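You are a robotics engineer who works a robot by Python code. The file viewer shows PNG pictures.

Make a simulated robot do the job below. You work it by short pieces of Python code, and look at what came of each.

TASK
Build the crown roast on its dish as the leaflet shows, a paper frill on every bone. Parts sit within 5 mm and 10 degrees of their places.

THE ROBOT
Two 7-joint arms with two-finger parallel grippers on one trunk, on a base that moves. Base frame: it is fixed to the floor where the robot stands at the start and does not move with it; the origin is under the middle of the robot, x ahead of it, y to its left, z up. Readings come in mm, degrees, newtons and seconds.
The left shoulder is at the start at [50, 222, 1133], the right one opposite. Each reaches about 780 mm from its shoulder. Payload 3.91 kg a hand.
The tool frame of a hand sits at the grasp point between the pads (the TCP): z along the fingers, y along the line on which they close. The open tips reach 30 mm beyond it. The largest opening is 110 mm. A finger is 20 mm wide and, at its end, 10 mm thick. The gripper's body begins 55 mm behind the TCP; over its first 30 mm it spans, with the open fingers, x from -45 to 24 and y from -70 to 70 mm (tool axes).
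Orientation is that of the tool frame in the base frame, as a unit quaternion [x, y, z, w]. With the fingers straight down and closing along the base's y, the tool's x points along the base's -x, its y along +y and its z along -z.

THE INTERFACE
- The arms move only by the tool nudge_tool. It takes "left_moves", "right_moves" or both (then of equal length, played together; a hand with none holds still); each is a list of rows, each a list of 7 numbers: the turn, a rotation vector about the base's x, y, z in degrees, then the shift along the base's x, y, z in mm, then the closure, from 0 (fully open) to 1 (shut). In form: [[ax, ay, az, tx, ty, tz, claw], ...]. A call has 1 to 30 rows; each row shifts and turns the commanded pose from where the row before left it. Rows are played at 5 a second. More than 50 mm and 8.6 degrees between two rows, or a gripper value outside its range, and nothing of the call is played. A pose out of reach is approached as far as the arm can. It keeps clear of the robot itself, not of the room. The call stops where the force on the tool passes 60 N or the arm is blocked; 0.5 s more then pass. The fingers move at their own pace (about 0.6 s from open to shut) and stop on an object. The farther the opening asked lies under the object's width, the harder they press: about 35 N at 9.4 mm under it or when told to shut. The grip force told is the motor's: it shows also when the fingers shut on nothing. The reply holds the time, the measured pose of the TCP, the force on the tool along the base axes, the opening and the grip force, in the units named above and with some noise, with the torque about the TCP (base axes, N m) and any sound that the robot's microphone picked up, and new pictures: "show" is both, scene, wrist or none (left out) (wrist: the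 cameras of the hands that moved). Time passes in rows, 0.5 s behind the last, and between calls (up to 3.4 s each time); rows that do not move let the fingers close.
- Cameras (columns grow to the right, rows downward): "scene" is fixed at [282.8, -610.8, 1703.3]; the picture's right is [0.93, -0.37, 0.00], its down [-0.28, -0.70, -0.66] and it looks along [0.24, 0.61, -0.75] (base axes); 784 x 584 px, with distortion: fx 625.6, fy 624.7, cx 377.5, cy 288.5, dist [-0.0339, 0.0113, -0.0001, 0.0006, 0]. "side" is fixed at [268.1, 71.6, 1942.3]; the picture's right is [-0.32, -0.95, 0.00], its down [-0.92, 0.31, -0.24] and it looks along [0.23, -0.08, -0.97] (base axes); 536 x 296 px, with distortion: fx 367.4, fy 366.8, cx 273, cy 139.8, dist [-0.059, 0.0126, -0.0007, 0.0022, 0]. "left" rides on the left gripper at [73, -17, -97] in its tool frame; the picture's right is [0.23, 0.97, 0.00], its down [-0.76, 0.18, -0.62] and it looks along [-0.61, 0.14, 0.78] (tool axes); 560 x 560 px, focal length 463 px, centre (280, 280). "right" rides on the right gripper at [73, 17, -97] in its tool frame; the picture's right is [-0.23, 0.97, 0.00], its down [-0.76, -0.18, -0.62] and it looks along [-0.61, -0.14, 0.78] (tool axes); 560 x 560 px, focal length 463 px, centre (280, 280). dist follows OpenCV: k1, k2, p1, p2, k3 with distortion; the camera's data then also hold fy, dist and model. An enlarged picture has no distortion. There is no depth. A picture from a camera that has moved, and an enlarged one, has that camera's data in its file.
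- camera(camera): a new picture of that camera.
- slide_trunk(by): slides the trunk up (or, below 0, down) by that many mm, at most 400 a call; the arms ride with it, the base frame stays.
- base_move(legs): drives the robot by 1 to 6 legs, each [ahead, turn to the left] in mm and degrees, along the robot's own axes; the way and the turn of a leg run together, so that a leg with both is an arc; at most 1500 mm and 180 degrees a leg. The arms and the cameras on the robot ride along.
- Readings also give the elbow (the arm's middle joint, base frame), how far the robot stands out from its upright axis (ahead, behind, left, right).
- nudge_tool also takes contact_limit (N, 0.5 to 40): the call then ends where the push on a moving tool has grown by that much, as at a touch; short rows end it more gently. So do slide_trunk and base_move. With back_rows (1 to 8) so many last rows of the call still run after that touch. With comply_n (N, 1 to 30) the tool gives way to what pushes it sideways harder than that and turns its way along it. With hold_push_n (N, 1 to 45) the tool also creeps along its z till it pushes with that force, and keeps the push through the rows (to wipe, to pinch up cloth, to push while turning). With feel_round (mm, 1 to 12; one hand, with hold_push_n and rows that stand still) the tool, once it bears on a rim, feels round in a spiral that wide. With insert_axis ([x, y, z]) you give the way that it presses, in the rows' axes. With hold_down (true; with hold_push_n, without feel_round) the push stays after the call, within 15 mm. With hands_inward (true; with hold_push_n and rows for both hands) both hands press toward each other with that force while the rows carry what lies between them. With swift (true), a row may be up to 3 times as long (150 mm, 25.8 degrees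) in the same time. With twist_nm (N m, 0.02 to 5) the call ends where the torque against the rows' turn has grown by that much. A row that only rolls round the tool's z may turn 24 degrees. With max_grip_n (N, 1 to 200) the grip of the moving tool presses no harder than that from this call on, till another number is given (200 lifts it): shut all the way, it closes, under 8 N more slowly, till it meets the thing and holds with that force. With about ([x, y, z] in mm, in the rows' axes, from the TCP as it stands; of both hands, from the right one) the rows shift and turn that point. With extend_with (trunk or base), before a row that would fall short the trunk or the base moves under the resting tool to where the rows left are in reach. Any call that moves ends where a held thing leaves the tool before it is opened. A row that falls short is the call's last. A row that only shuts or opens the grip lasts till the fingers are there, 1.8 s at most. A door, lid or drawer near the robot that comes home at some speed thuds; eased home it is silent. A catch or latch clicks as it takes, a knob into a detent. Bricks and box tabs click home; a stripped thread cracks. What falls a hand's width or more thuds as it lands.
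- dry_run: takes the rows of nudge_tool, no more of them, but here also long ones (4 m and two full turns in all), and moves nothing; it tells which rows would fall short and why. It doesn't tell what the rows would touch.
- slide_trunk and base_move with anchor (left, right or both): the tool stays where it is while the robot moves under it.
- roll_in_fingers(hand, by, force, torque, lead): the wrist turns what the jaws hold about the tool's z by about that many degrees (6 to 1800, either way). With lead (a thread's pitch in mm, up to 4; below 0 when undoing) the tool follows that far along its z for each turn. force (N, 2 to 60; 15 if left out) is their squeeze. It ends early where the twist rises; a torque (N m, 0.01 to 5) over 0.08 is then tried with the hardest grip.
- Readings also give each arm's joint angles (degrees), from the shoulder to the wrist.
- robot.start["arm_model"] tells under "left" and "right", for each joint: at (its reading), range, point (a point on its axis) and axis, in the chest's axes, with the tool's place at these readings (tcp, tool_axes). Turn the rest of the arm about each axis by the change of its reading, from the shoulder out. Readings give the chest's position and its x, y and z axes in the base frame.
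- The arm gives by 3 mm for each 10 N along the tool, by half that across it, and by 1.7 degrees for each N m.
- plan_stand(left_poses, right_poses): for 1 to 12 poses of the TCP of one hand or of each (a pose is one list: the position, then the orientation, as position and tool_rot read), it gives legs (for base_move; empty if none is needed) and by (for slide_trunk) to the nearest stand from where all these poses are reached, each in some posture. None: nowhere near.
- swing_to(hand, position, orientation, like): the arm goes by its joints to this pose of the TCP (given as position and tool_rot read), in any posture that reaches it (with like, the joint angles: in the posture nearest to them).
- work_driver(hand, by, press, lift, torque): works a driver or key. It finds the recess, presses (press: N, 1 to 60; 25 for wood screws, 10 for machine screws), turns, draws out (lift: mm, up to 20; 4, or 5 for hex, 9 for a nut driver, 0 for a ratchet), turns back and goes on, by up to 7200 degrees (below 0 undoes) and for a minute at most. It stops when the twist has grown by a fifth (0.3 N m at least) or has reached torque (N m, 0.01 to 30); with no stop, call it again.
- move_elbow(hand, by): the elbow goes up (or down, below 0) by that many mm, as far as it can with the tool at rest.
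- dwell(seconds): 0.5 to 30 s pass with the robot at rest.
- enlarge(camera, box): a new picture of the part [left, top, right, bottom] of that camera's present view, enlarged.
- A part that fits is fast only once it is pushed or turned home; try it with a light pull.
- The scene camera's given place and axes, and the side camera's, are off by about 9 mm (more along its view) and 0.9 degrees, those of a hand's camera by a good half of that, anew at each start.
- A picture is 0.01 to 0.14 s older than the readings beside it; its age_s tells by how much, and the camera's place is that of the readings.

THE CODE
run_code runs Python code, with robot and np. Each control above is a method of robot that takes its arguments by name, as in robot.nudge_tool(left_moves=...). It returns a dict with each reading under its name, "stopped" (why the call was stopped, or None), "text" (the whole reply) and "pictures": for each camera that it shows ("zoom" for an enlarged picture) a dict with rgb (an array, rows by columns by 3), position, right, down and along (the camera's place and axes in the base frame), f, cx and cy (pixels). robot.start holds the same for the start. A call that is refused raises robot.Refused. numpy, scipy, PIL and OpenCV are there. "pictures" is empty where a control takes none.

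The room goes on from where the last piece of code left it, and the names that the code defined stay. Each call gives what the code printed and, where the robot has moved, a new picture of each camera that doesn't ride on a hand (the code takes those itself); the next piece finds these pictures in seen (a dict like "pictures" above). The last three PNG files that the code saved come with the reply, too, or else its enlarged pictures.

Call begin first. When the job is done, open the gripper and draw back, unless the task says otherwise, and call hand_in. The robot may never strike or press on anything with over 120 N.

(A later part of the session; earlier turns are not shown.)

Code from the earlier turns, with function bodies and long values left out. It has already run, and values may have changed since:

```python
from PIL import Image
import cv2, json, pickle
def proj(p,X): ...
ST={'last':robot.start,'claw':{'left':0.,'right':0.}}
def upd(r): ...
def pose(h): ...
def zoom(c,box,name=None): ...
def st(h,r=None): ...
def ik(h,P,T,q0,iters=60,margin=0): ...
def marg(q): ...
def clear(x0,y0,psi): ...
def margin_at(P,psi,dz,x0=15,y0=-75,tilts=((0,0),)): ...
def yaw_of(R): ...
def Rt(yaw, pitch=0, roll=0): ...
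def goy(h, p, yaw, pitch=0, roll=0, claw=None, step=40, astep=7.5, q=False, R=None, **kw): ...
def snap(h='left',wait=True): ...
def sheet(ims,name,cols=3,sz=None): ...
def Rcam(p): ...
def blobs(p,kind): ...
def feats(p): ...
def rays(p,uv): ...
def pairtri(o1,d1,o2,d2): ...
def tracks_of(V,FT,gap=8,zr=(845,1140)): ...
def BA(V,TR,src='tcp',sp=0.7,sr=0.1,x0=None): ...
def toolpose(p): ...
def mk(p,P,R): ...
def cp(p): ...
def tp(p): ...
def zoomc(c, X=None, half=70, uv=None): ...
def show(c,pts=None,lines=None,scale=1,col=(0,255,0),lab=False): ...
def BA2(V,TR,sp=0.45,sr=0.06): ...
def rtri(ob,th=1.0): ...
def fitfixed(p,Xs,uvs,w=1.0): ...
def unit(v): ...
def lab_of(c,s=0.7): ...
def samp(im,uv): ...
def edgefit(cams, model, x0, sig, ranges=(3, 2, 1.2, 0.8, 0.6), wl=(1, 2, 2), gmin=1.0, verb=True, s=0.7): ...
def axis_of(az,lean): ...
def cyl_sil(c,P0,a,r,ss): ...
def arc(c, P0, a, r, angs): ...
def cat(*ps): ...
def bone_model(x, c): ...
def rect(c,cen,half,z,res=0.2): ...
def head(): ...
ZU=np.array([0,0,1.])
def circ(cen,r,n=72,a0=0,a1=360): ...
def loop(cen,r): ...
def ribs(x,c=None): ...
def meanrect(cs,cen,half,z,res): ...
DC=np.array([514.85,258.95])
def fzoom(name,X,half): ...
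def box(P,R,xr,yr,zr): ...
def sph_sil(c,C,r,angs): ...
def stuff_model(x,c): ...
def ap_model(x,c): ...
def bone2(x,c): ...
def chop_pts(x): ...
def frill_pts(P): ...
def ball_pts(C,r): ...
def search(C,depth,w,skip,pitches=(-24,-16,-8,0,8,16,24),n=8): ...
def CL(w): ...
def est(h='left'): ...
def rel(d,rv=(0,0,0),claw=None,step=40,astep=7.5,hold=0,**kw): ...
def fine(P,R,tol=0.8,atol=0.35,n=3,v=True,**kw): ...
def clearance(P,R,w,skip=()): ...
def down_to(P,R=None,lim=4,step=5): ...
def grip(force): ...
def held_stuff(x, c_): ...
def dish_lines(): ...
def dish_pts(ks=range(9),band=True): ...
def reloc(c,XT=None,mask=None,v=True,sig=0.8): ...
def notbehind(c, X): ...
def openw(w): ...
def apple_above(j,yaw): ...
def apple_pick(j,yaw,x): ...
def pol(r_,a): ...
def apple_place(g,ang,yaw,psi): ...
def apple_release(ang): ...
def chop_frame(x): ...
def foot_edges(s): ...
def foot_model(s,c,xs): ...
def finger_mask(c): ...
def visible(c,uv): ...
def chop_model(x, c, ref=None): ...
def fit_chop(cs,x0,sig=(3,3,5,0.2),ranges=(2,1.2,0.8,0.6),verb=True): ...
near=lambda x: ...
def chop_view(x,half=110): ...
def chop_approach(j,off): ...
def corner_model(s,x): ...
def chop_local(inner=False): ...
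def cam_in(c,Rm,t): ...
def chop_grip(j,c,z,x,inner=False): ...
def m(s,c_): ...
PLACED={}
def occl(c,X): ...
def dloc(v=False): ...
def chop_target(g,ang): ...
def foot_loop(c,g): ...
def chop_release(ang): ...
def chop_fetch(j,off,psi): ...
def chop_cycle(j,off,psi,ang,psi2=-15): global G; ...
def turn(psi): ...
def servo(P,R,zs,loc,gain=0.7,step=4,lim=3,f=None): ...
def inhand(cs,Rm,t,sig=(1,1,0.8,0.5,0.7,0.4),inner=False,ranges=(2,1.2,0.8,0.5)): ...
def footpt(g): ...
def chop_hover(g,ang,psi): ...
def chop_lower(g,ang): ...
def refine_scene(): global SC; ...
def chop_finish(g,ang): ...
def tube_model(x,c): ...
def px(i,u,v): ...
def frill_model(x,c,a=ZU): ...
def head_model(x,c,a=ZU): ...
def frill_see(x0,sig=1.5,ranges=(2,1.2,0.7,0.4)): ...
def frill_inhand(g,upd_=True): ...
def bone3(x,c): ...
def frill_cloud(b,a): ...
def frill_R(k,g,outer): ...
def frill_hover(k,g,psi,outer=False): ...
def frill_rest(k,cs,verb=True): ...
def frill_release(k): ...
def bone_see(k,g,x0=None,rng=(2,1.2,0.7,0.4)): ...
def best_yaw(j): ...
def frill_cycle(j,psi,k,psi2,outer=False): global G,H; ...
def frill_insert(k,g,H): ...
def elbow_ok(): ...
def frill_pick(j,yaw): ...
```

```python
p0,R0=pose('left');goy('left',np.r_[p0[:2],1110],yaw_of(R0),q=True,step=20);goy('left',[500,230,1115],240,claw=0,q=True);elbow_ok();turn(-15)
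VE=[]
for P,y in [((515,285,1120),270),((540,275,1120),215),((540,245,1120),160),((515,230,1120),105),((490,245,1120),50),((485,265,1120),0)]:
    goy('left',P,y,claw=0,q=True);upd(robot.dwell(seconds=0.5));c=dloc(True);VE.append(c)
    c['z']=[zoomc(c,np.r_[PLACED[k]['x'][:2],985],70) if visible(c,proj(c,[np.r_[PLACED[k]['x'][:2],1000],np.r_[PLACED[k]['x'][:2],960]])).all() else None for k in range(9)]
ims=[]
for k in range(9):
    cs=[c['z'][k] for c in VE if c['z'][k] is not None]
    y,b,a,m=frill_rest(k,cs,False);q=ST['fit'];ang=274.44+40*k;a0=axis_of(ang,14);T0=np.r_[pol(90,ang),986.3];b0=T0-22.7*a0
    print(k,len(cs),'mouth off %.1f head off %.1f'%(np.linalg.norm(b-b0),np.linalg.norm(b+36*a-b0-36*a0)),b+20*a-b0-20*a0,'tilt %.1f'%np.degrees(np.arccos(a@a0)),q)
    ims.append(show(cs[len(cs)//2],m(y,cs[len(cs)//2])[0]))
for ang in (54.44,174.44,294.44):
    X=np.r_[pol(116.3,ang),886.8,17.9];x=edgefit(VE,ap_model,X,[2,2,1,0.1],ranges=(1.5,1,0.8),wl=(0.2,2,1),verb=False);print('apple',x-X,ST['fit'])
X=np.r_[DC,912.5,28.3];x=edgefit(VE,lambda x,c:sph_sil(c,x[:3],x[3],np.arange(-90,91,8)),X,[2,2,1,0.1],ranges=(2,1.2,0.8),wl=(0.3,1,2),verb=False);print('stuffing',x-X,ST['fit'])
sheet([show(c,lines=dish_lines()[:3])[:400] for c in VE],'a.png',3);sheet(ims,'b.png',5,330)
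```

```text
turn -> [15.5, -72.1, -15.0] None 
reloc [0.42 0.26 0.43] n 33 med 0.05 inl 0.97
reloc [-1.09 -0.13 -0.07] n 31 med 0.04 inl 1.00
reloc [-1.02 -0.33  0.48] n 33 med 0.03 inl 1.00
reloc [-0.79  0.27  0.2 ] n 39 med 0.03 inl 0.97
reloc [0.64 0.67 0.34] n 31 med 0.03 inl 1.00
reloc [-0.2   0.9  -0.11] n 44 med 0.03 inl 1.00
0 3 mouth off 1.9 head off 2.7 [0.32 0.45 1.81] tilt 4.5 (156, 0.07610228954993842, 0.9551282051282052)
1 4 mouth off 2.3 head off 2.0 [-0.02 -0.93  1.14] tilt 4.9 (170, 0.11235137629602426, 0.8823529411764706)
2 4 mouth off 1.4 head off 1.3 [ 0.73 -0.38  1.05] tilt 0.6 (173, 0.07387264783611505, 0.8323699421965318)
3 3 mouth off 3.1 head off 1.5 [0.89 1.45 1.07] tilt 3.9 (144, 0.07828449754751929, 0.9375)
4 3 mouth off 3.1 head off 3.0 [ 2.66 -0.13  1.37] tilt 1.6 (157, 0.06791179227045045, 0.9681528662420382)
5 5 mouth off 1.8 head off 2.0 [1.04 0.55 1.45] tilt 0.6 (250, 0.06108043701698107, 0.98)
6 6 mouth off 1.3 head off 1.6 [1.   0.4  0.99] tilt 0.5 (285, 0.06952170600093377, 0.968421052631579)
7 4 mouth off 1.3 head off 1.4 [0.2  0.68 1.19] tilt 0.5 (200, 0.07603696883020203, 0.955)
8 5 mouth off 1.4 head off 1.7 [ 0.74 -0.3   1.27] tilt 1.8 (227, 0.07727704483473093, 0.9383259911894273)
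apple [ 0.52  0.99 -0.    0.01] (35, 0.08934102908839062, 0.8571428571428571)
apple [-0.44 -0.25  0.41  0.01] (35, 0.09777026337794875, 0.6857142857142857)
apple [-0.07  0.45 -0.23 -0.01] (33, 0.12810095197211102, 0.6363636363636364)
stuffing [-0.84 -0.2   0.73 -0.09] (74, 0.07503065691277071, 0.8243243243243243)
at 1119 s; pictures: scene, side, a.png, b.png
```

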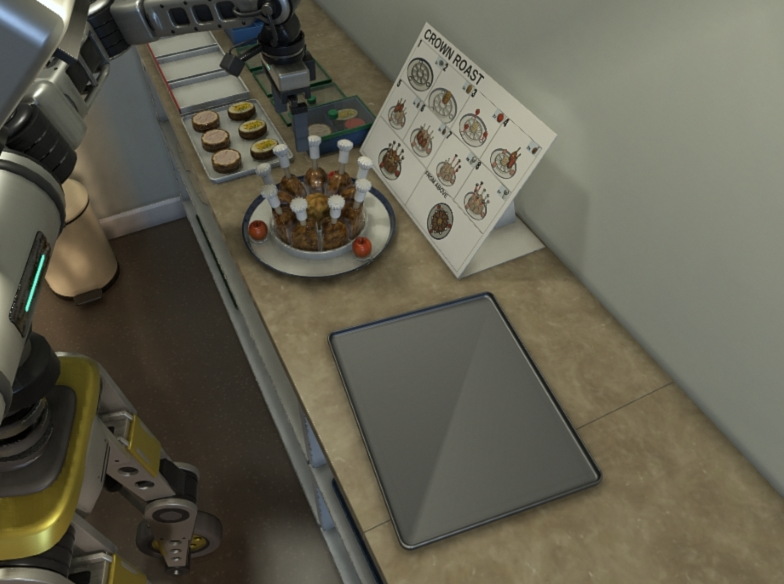

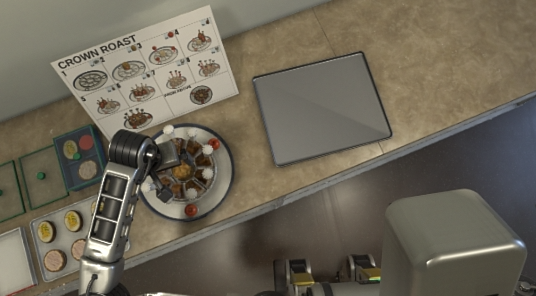

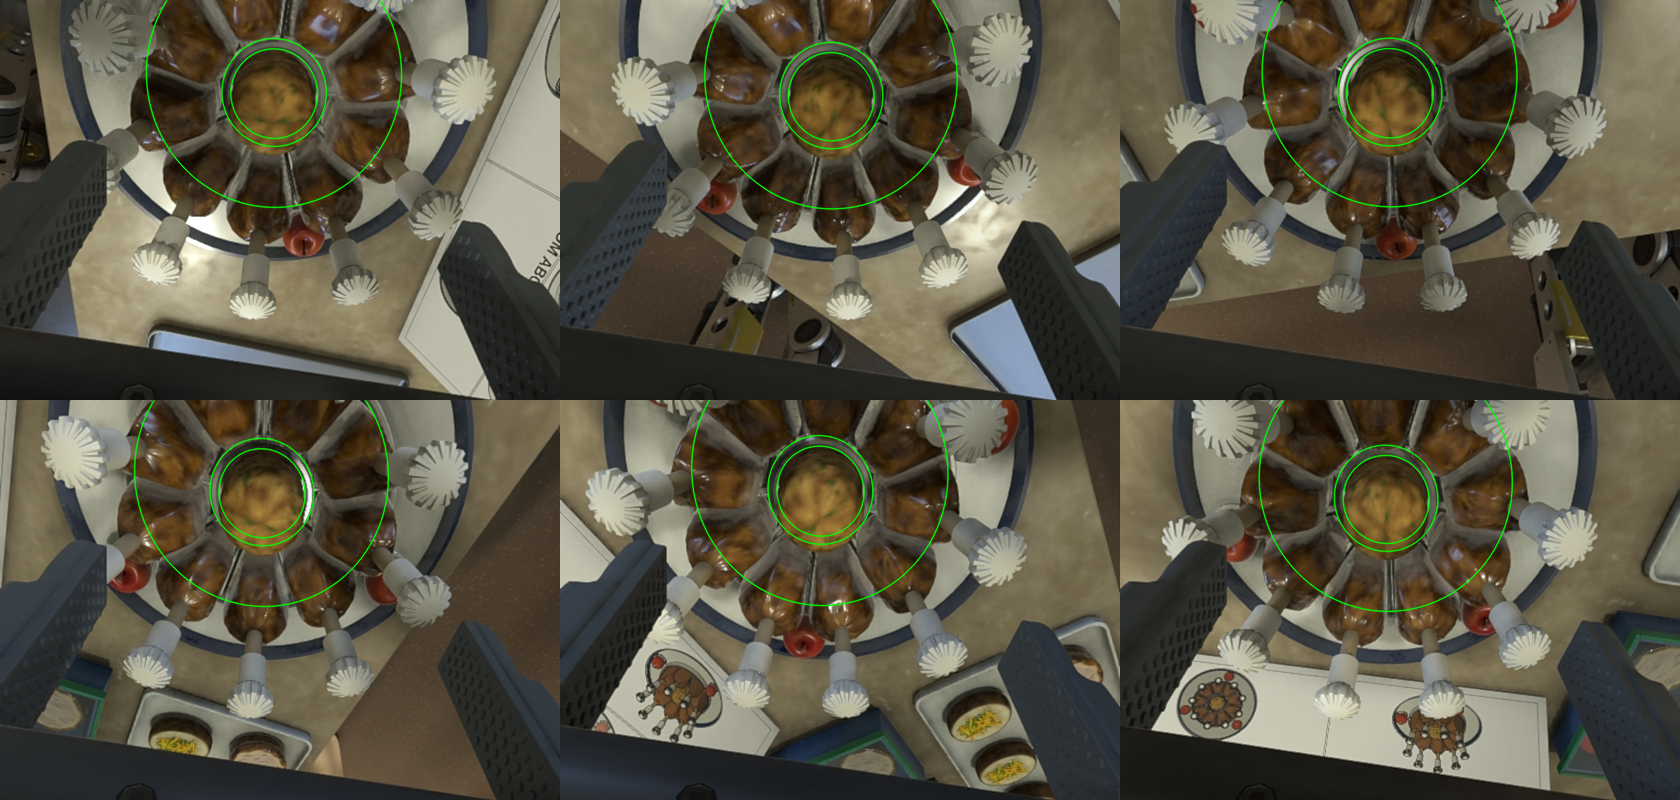

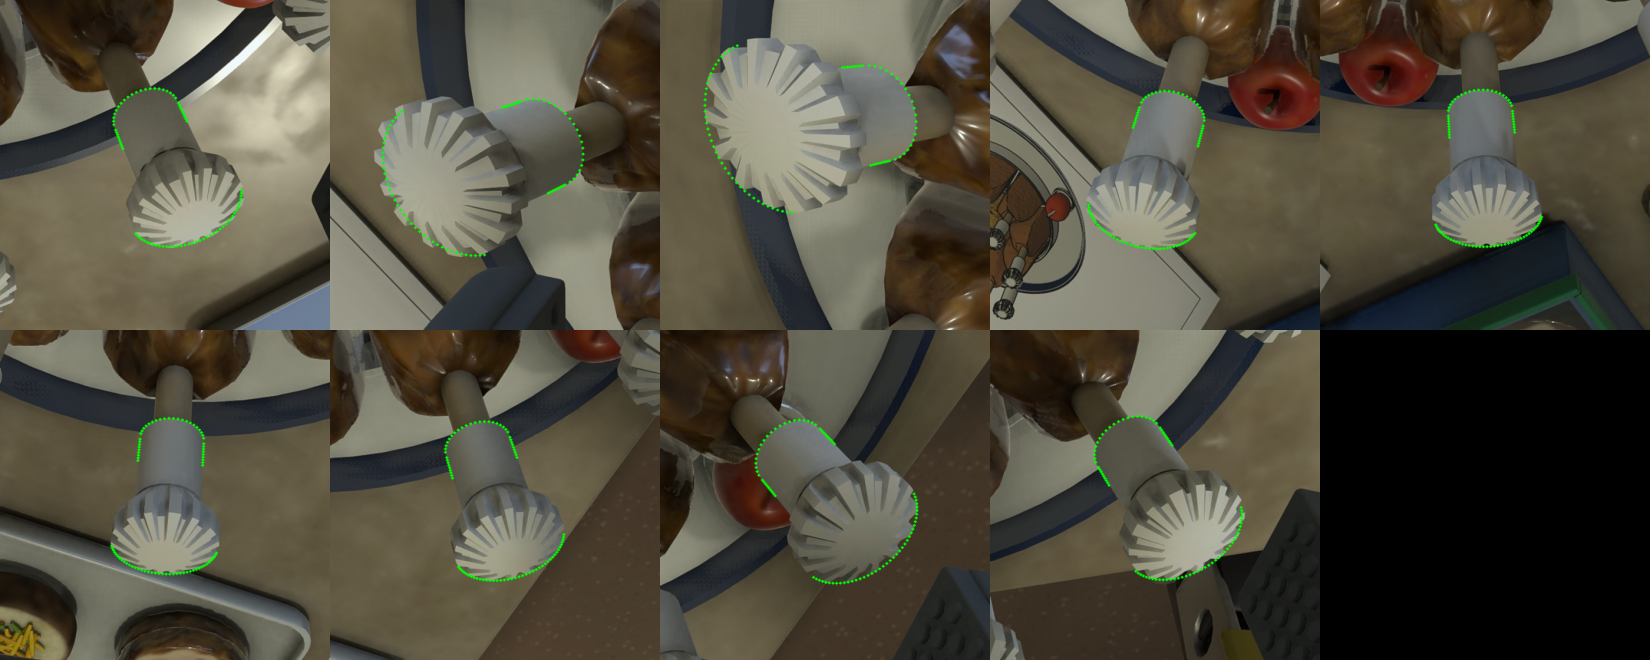

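```python
goy('left',[400,260,1130],30,claw=0,step=25);goy('left',[330,330,1130],40,claw=0,step=25)
z1=fzoom('scene',np.r_[DC,935],75)
for k in range(9):
    cs=[c['z'][k] for c in VE if c['z'][k] is not None]
    ang=274.44+40*k;a0=axis_of(ang,14);T=np.r_[PLACED[k]['x'][:2],987.5];u=np.array([np.cos(np.radians(ang)),np.sin(np.radians(ang)),0]);n=np.cross(ZU,u);u2=np.cross(n,a0)
    hm={id(c):min(22,30-11.1/np.tan(np.arccos(unit(c['position']-T)@a0))) for c in cs};cs=[c for c in cs if hm[id(c)]>6]
    def ba(y): a=unit(a0+np.tan(np.radians(y[0]))*u2+np.tan(np.radians(y[1]))*n);return T+y[2]*u2+y[3]*n+y[4]*a0-22.7*a,a
    def m(y,c): b,a=ba(y);return cat(cyl_sil(c,b,a,9.15,np.arange(1,hm[id(c)],0.7)),arc(c,b,a,9.15,np.arange(100,261,8)))
    y=edgefit(cs,m,np.zeros(5),[6,6,2,2,1],ranges=(2,1.2,0.8,0.5),gmin=0.6,s=1.0,verb=False);print(k,len(cs),'tilt out %.1f side %.1f | shift on bone out %.1f side %.1f along %.1f'%tuple(y),ST['fit'])
upd(robot.dwell(seconds=30));r=upd(robot.dwell(seconds=30));st('left');st('right')
z2=fzoom('scene',np.r_[DC,935],75)
g1,g2=[cv2.cvtColor(z['rgb'],cv2.COLOR_RGB2GRAY) for z in (z1,z2)]
pts=proj(z1,[np.r_[PLACED[k]['x'][:2],986]+14*axis_of(274.44+40*k,14) for k in range(9)]).astype(np.float32)
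p2,ok,_=cv2.calcOpticalFlowPyrLK(g1,g2,pts.reshape(-1,1,2),None,winSize=(45,45));print('head drift px',(p2.reshape(-1,2)-pts).round(2).tolist(),'px/mm %.1f'%(z1['f']/1130))
Image.fromarray(show(z2,scale=1.7)).save('a.png')
zs=zoom('side',[125,115,245,225]);Image.fromarray(cv2.resize(zs['rgb'],None,fx=2.6,fy=2.6,interpolation=cv2.INTER_CUBIC)).save('b.png')
```

```text
left t 1120.8 pos [399.6, 260.2, 1130.8] yaw 30.0 z [0.003, -0.003, -1.0] F [0.1, 0.2, 0.7] w 109.9 g 0.0 q [108, 99, -89, 122, -82, 107, -111] stop: None
left t 1122.0 pos [327.4, 330.3, 1128.6] yaw 39.9 z [0.001, 0.003, -1.0] F [0.2, -0.2, -0.1] w 109.9 g 0.1 q [100, 119, -79, 126, -82, 109, -117] stop: None
0 3 tilt out -0.9 side 0.1 | shift on bone out 0.5 side 1.0 along 0.3 (201, 0.05786867932486324, 1.0)
1 4 tilt out 0.2 side -0.0 | shift on bone out 1.5 side 0.0 along 0.0 (213, 0.10749424177605368, 0.8826291079812206)
2 4 tilt out 2.8 side -1.5 | shift on bone out 2.0 side -0.5 along -0.0 (181, 0.07159625866504274, 0.9558011049723757)
3 3 tilt out -0.6 side -0.3 | shift on bone out 1.7 side 0.4 along -0.2 (167, 0.052972445888250945, 1.0)
4 3 tilt out 0.5 side -0.4 | shift on bone out 0.9 side -0.8 along 0.3 (176, 0.052345588347455875, 1.0)
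5 5 tilt out -0.5 side -0.1 | shift on bone out -0.5 side 0.8 along 0.3 (283, 0.04243320713568177, 0.9823321554770318)
6 5 tilt out 0.5 side 0.5 | shift on bone out 1.1 side -0.4 along 0.2 (265, 0.06398047264973701, 0.9924528301886792)
7 3 tilt out 0.0 side -0.0 | shift on bone out 0.1 side 0.8 along 0.1 (208, 0.05842292728955896, 1.0)
8 5 tilt out -0.9 side 0.6 | shift on bone out 0.3 side 1.0 along 0.2 (262, 0.06374676427091608, 0.9923664122137404)
left t 1182.0 pos [327.6, 330.0, 1128.6] yaw 39.9 z [-0.001, 0.004, -1.0] F [0.7, -0.8, 1.1] w 109.9 g 0.1 q [100, 119, -79, 126, -82, 109, -117] stop: None
right t 1182.0 pos [116.8, -591.1, 1123.1] yaw 175.4 z [0.0, -0.0, -1.0] F [-0.2, -0.4, -0.3] w 109.9 g 0.0 q [47, 124, -50, 123, -70, 80, -5] stop: None
head drift px [[0.0, -0.0], [-0.0, -0.0], [0.0, 0.0], [0.0, 0.0], [0.0, 0.0], [0.0, -0.0], [-0.0, -0.0], [0.0, -0.0], [-0.009999999776482582, -0.0]] px/mm 2.1
at 1182 s; pictures: scene, side, a.png, b.png
```

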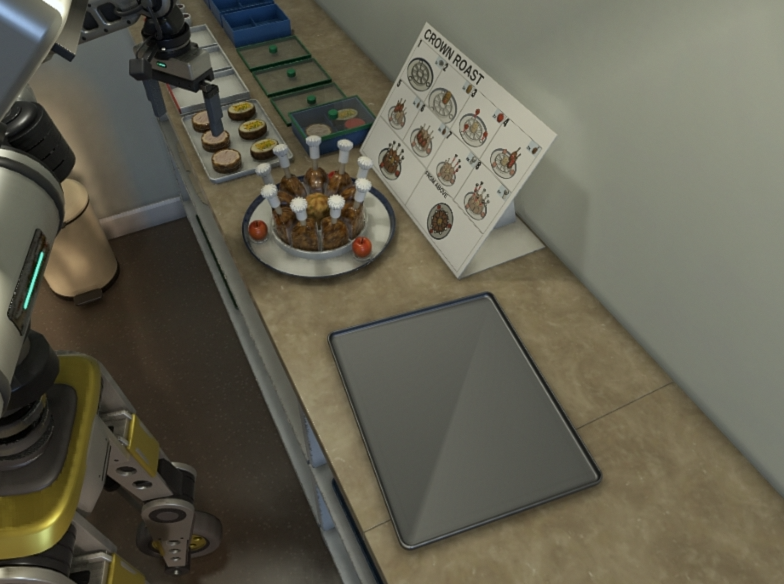

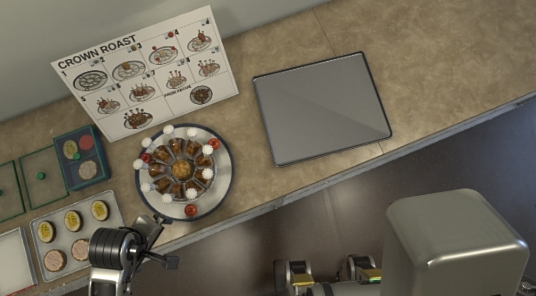

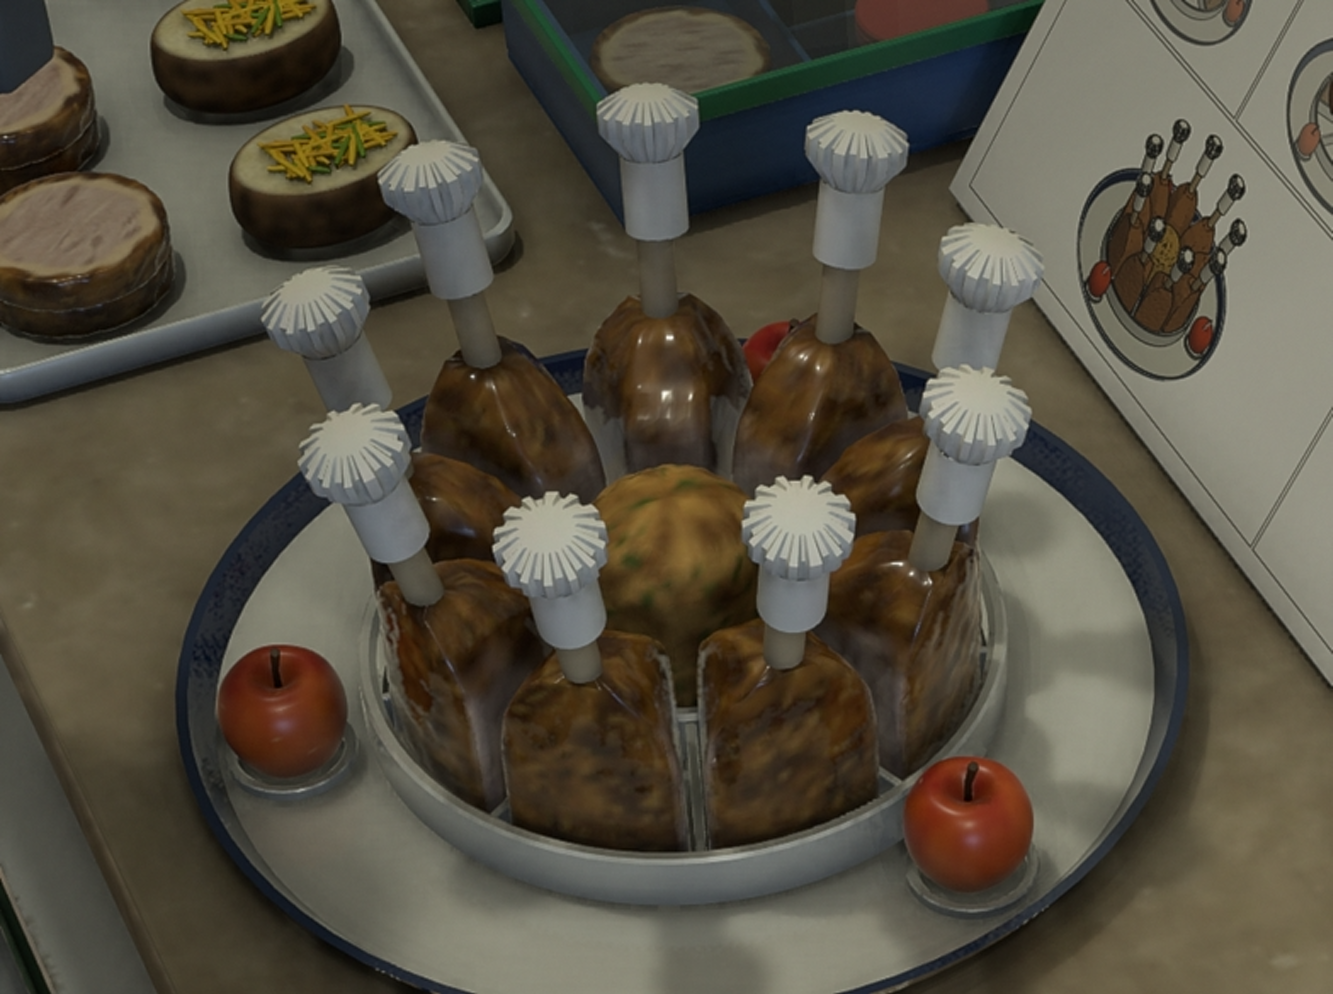

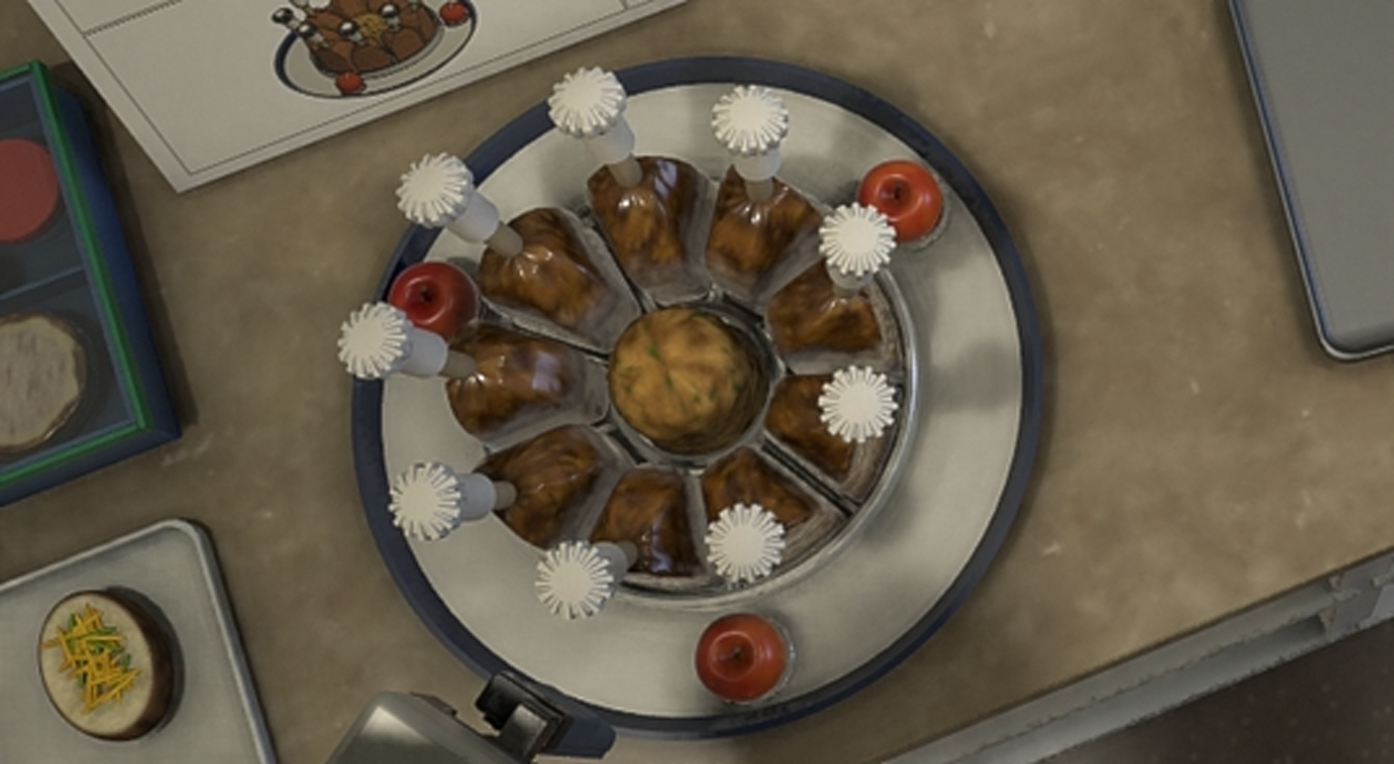

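Request:
hand_in()

```text
Handed in.
```

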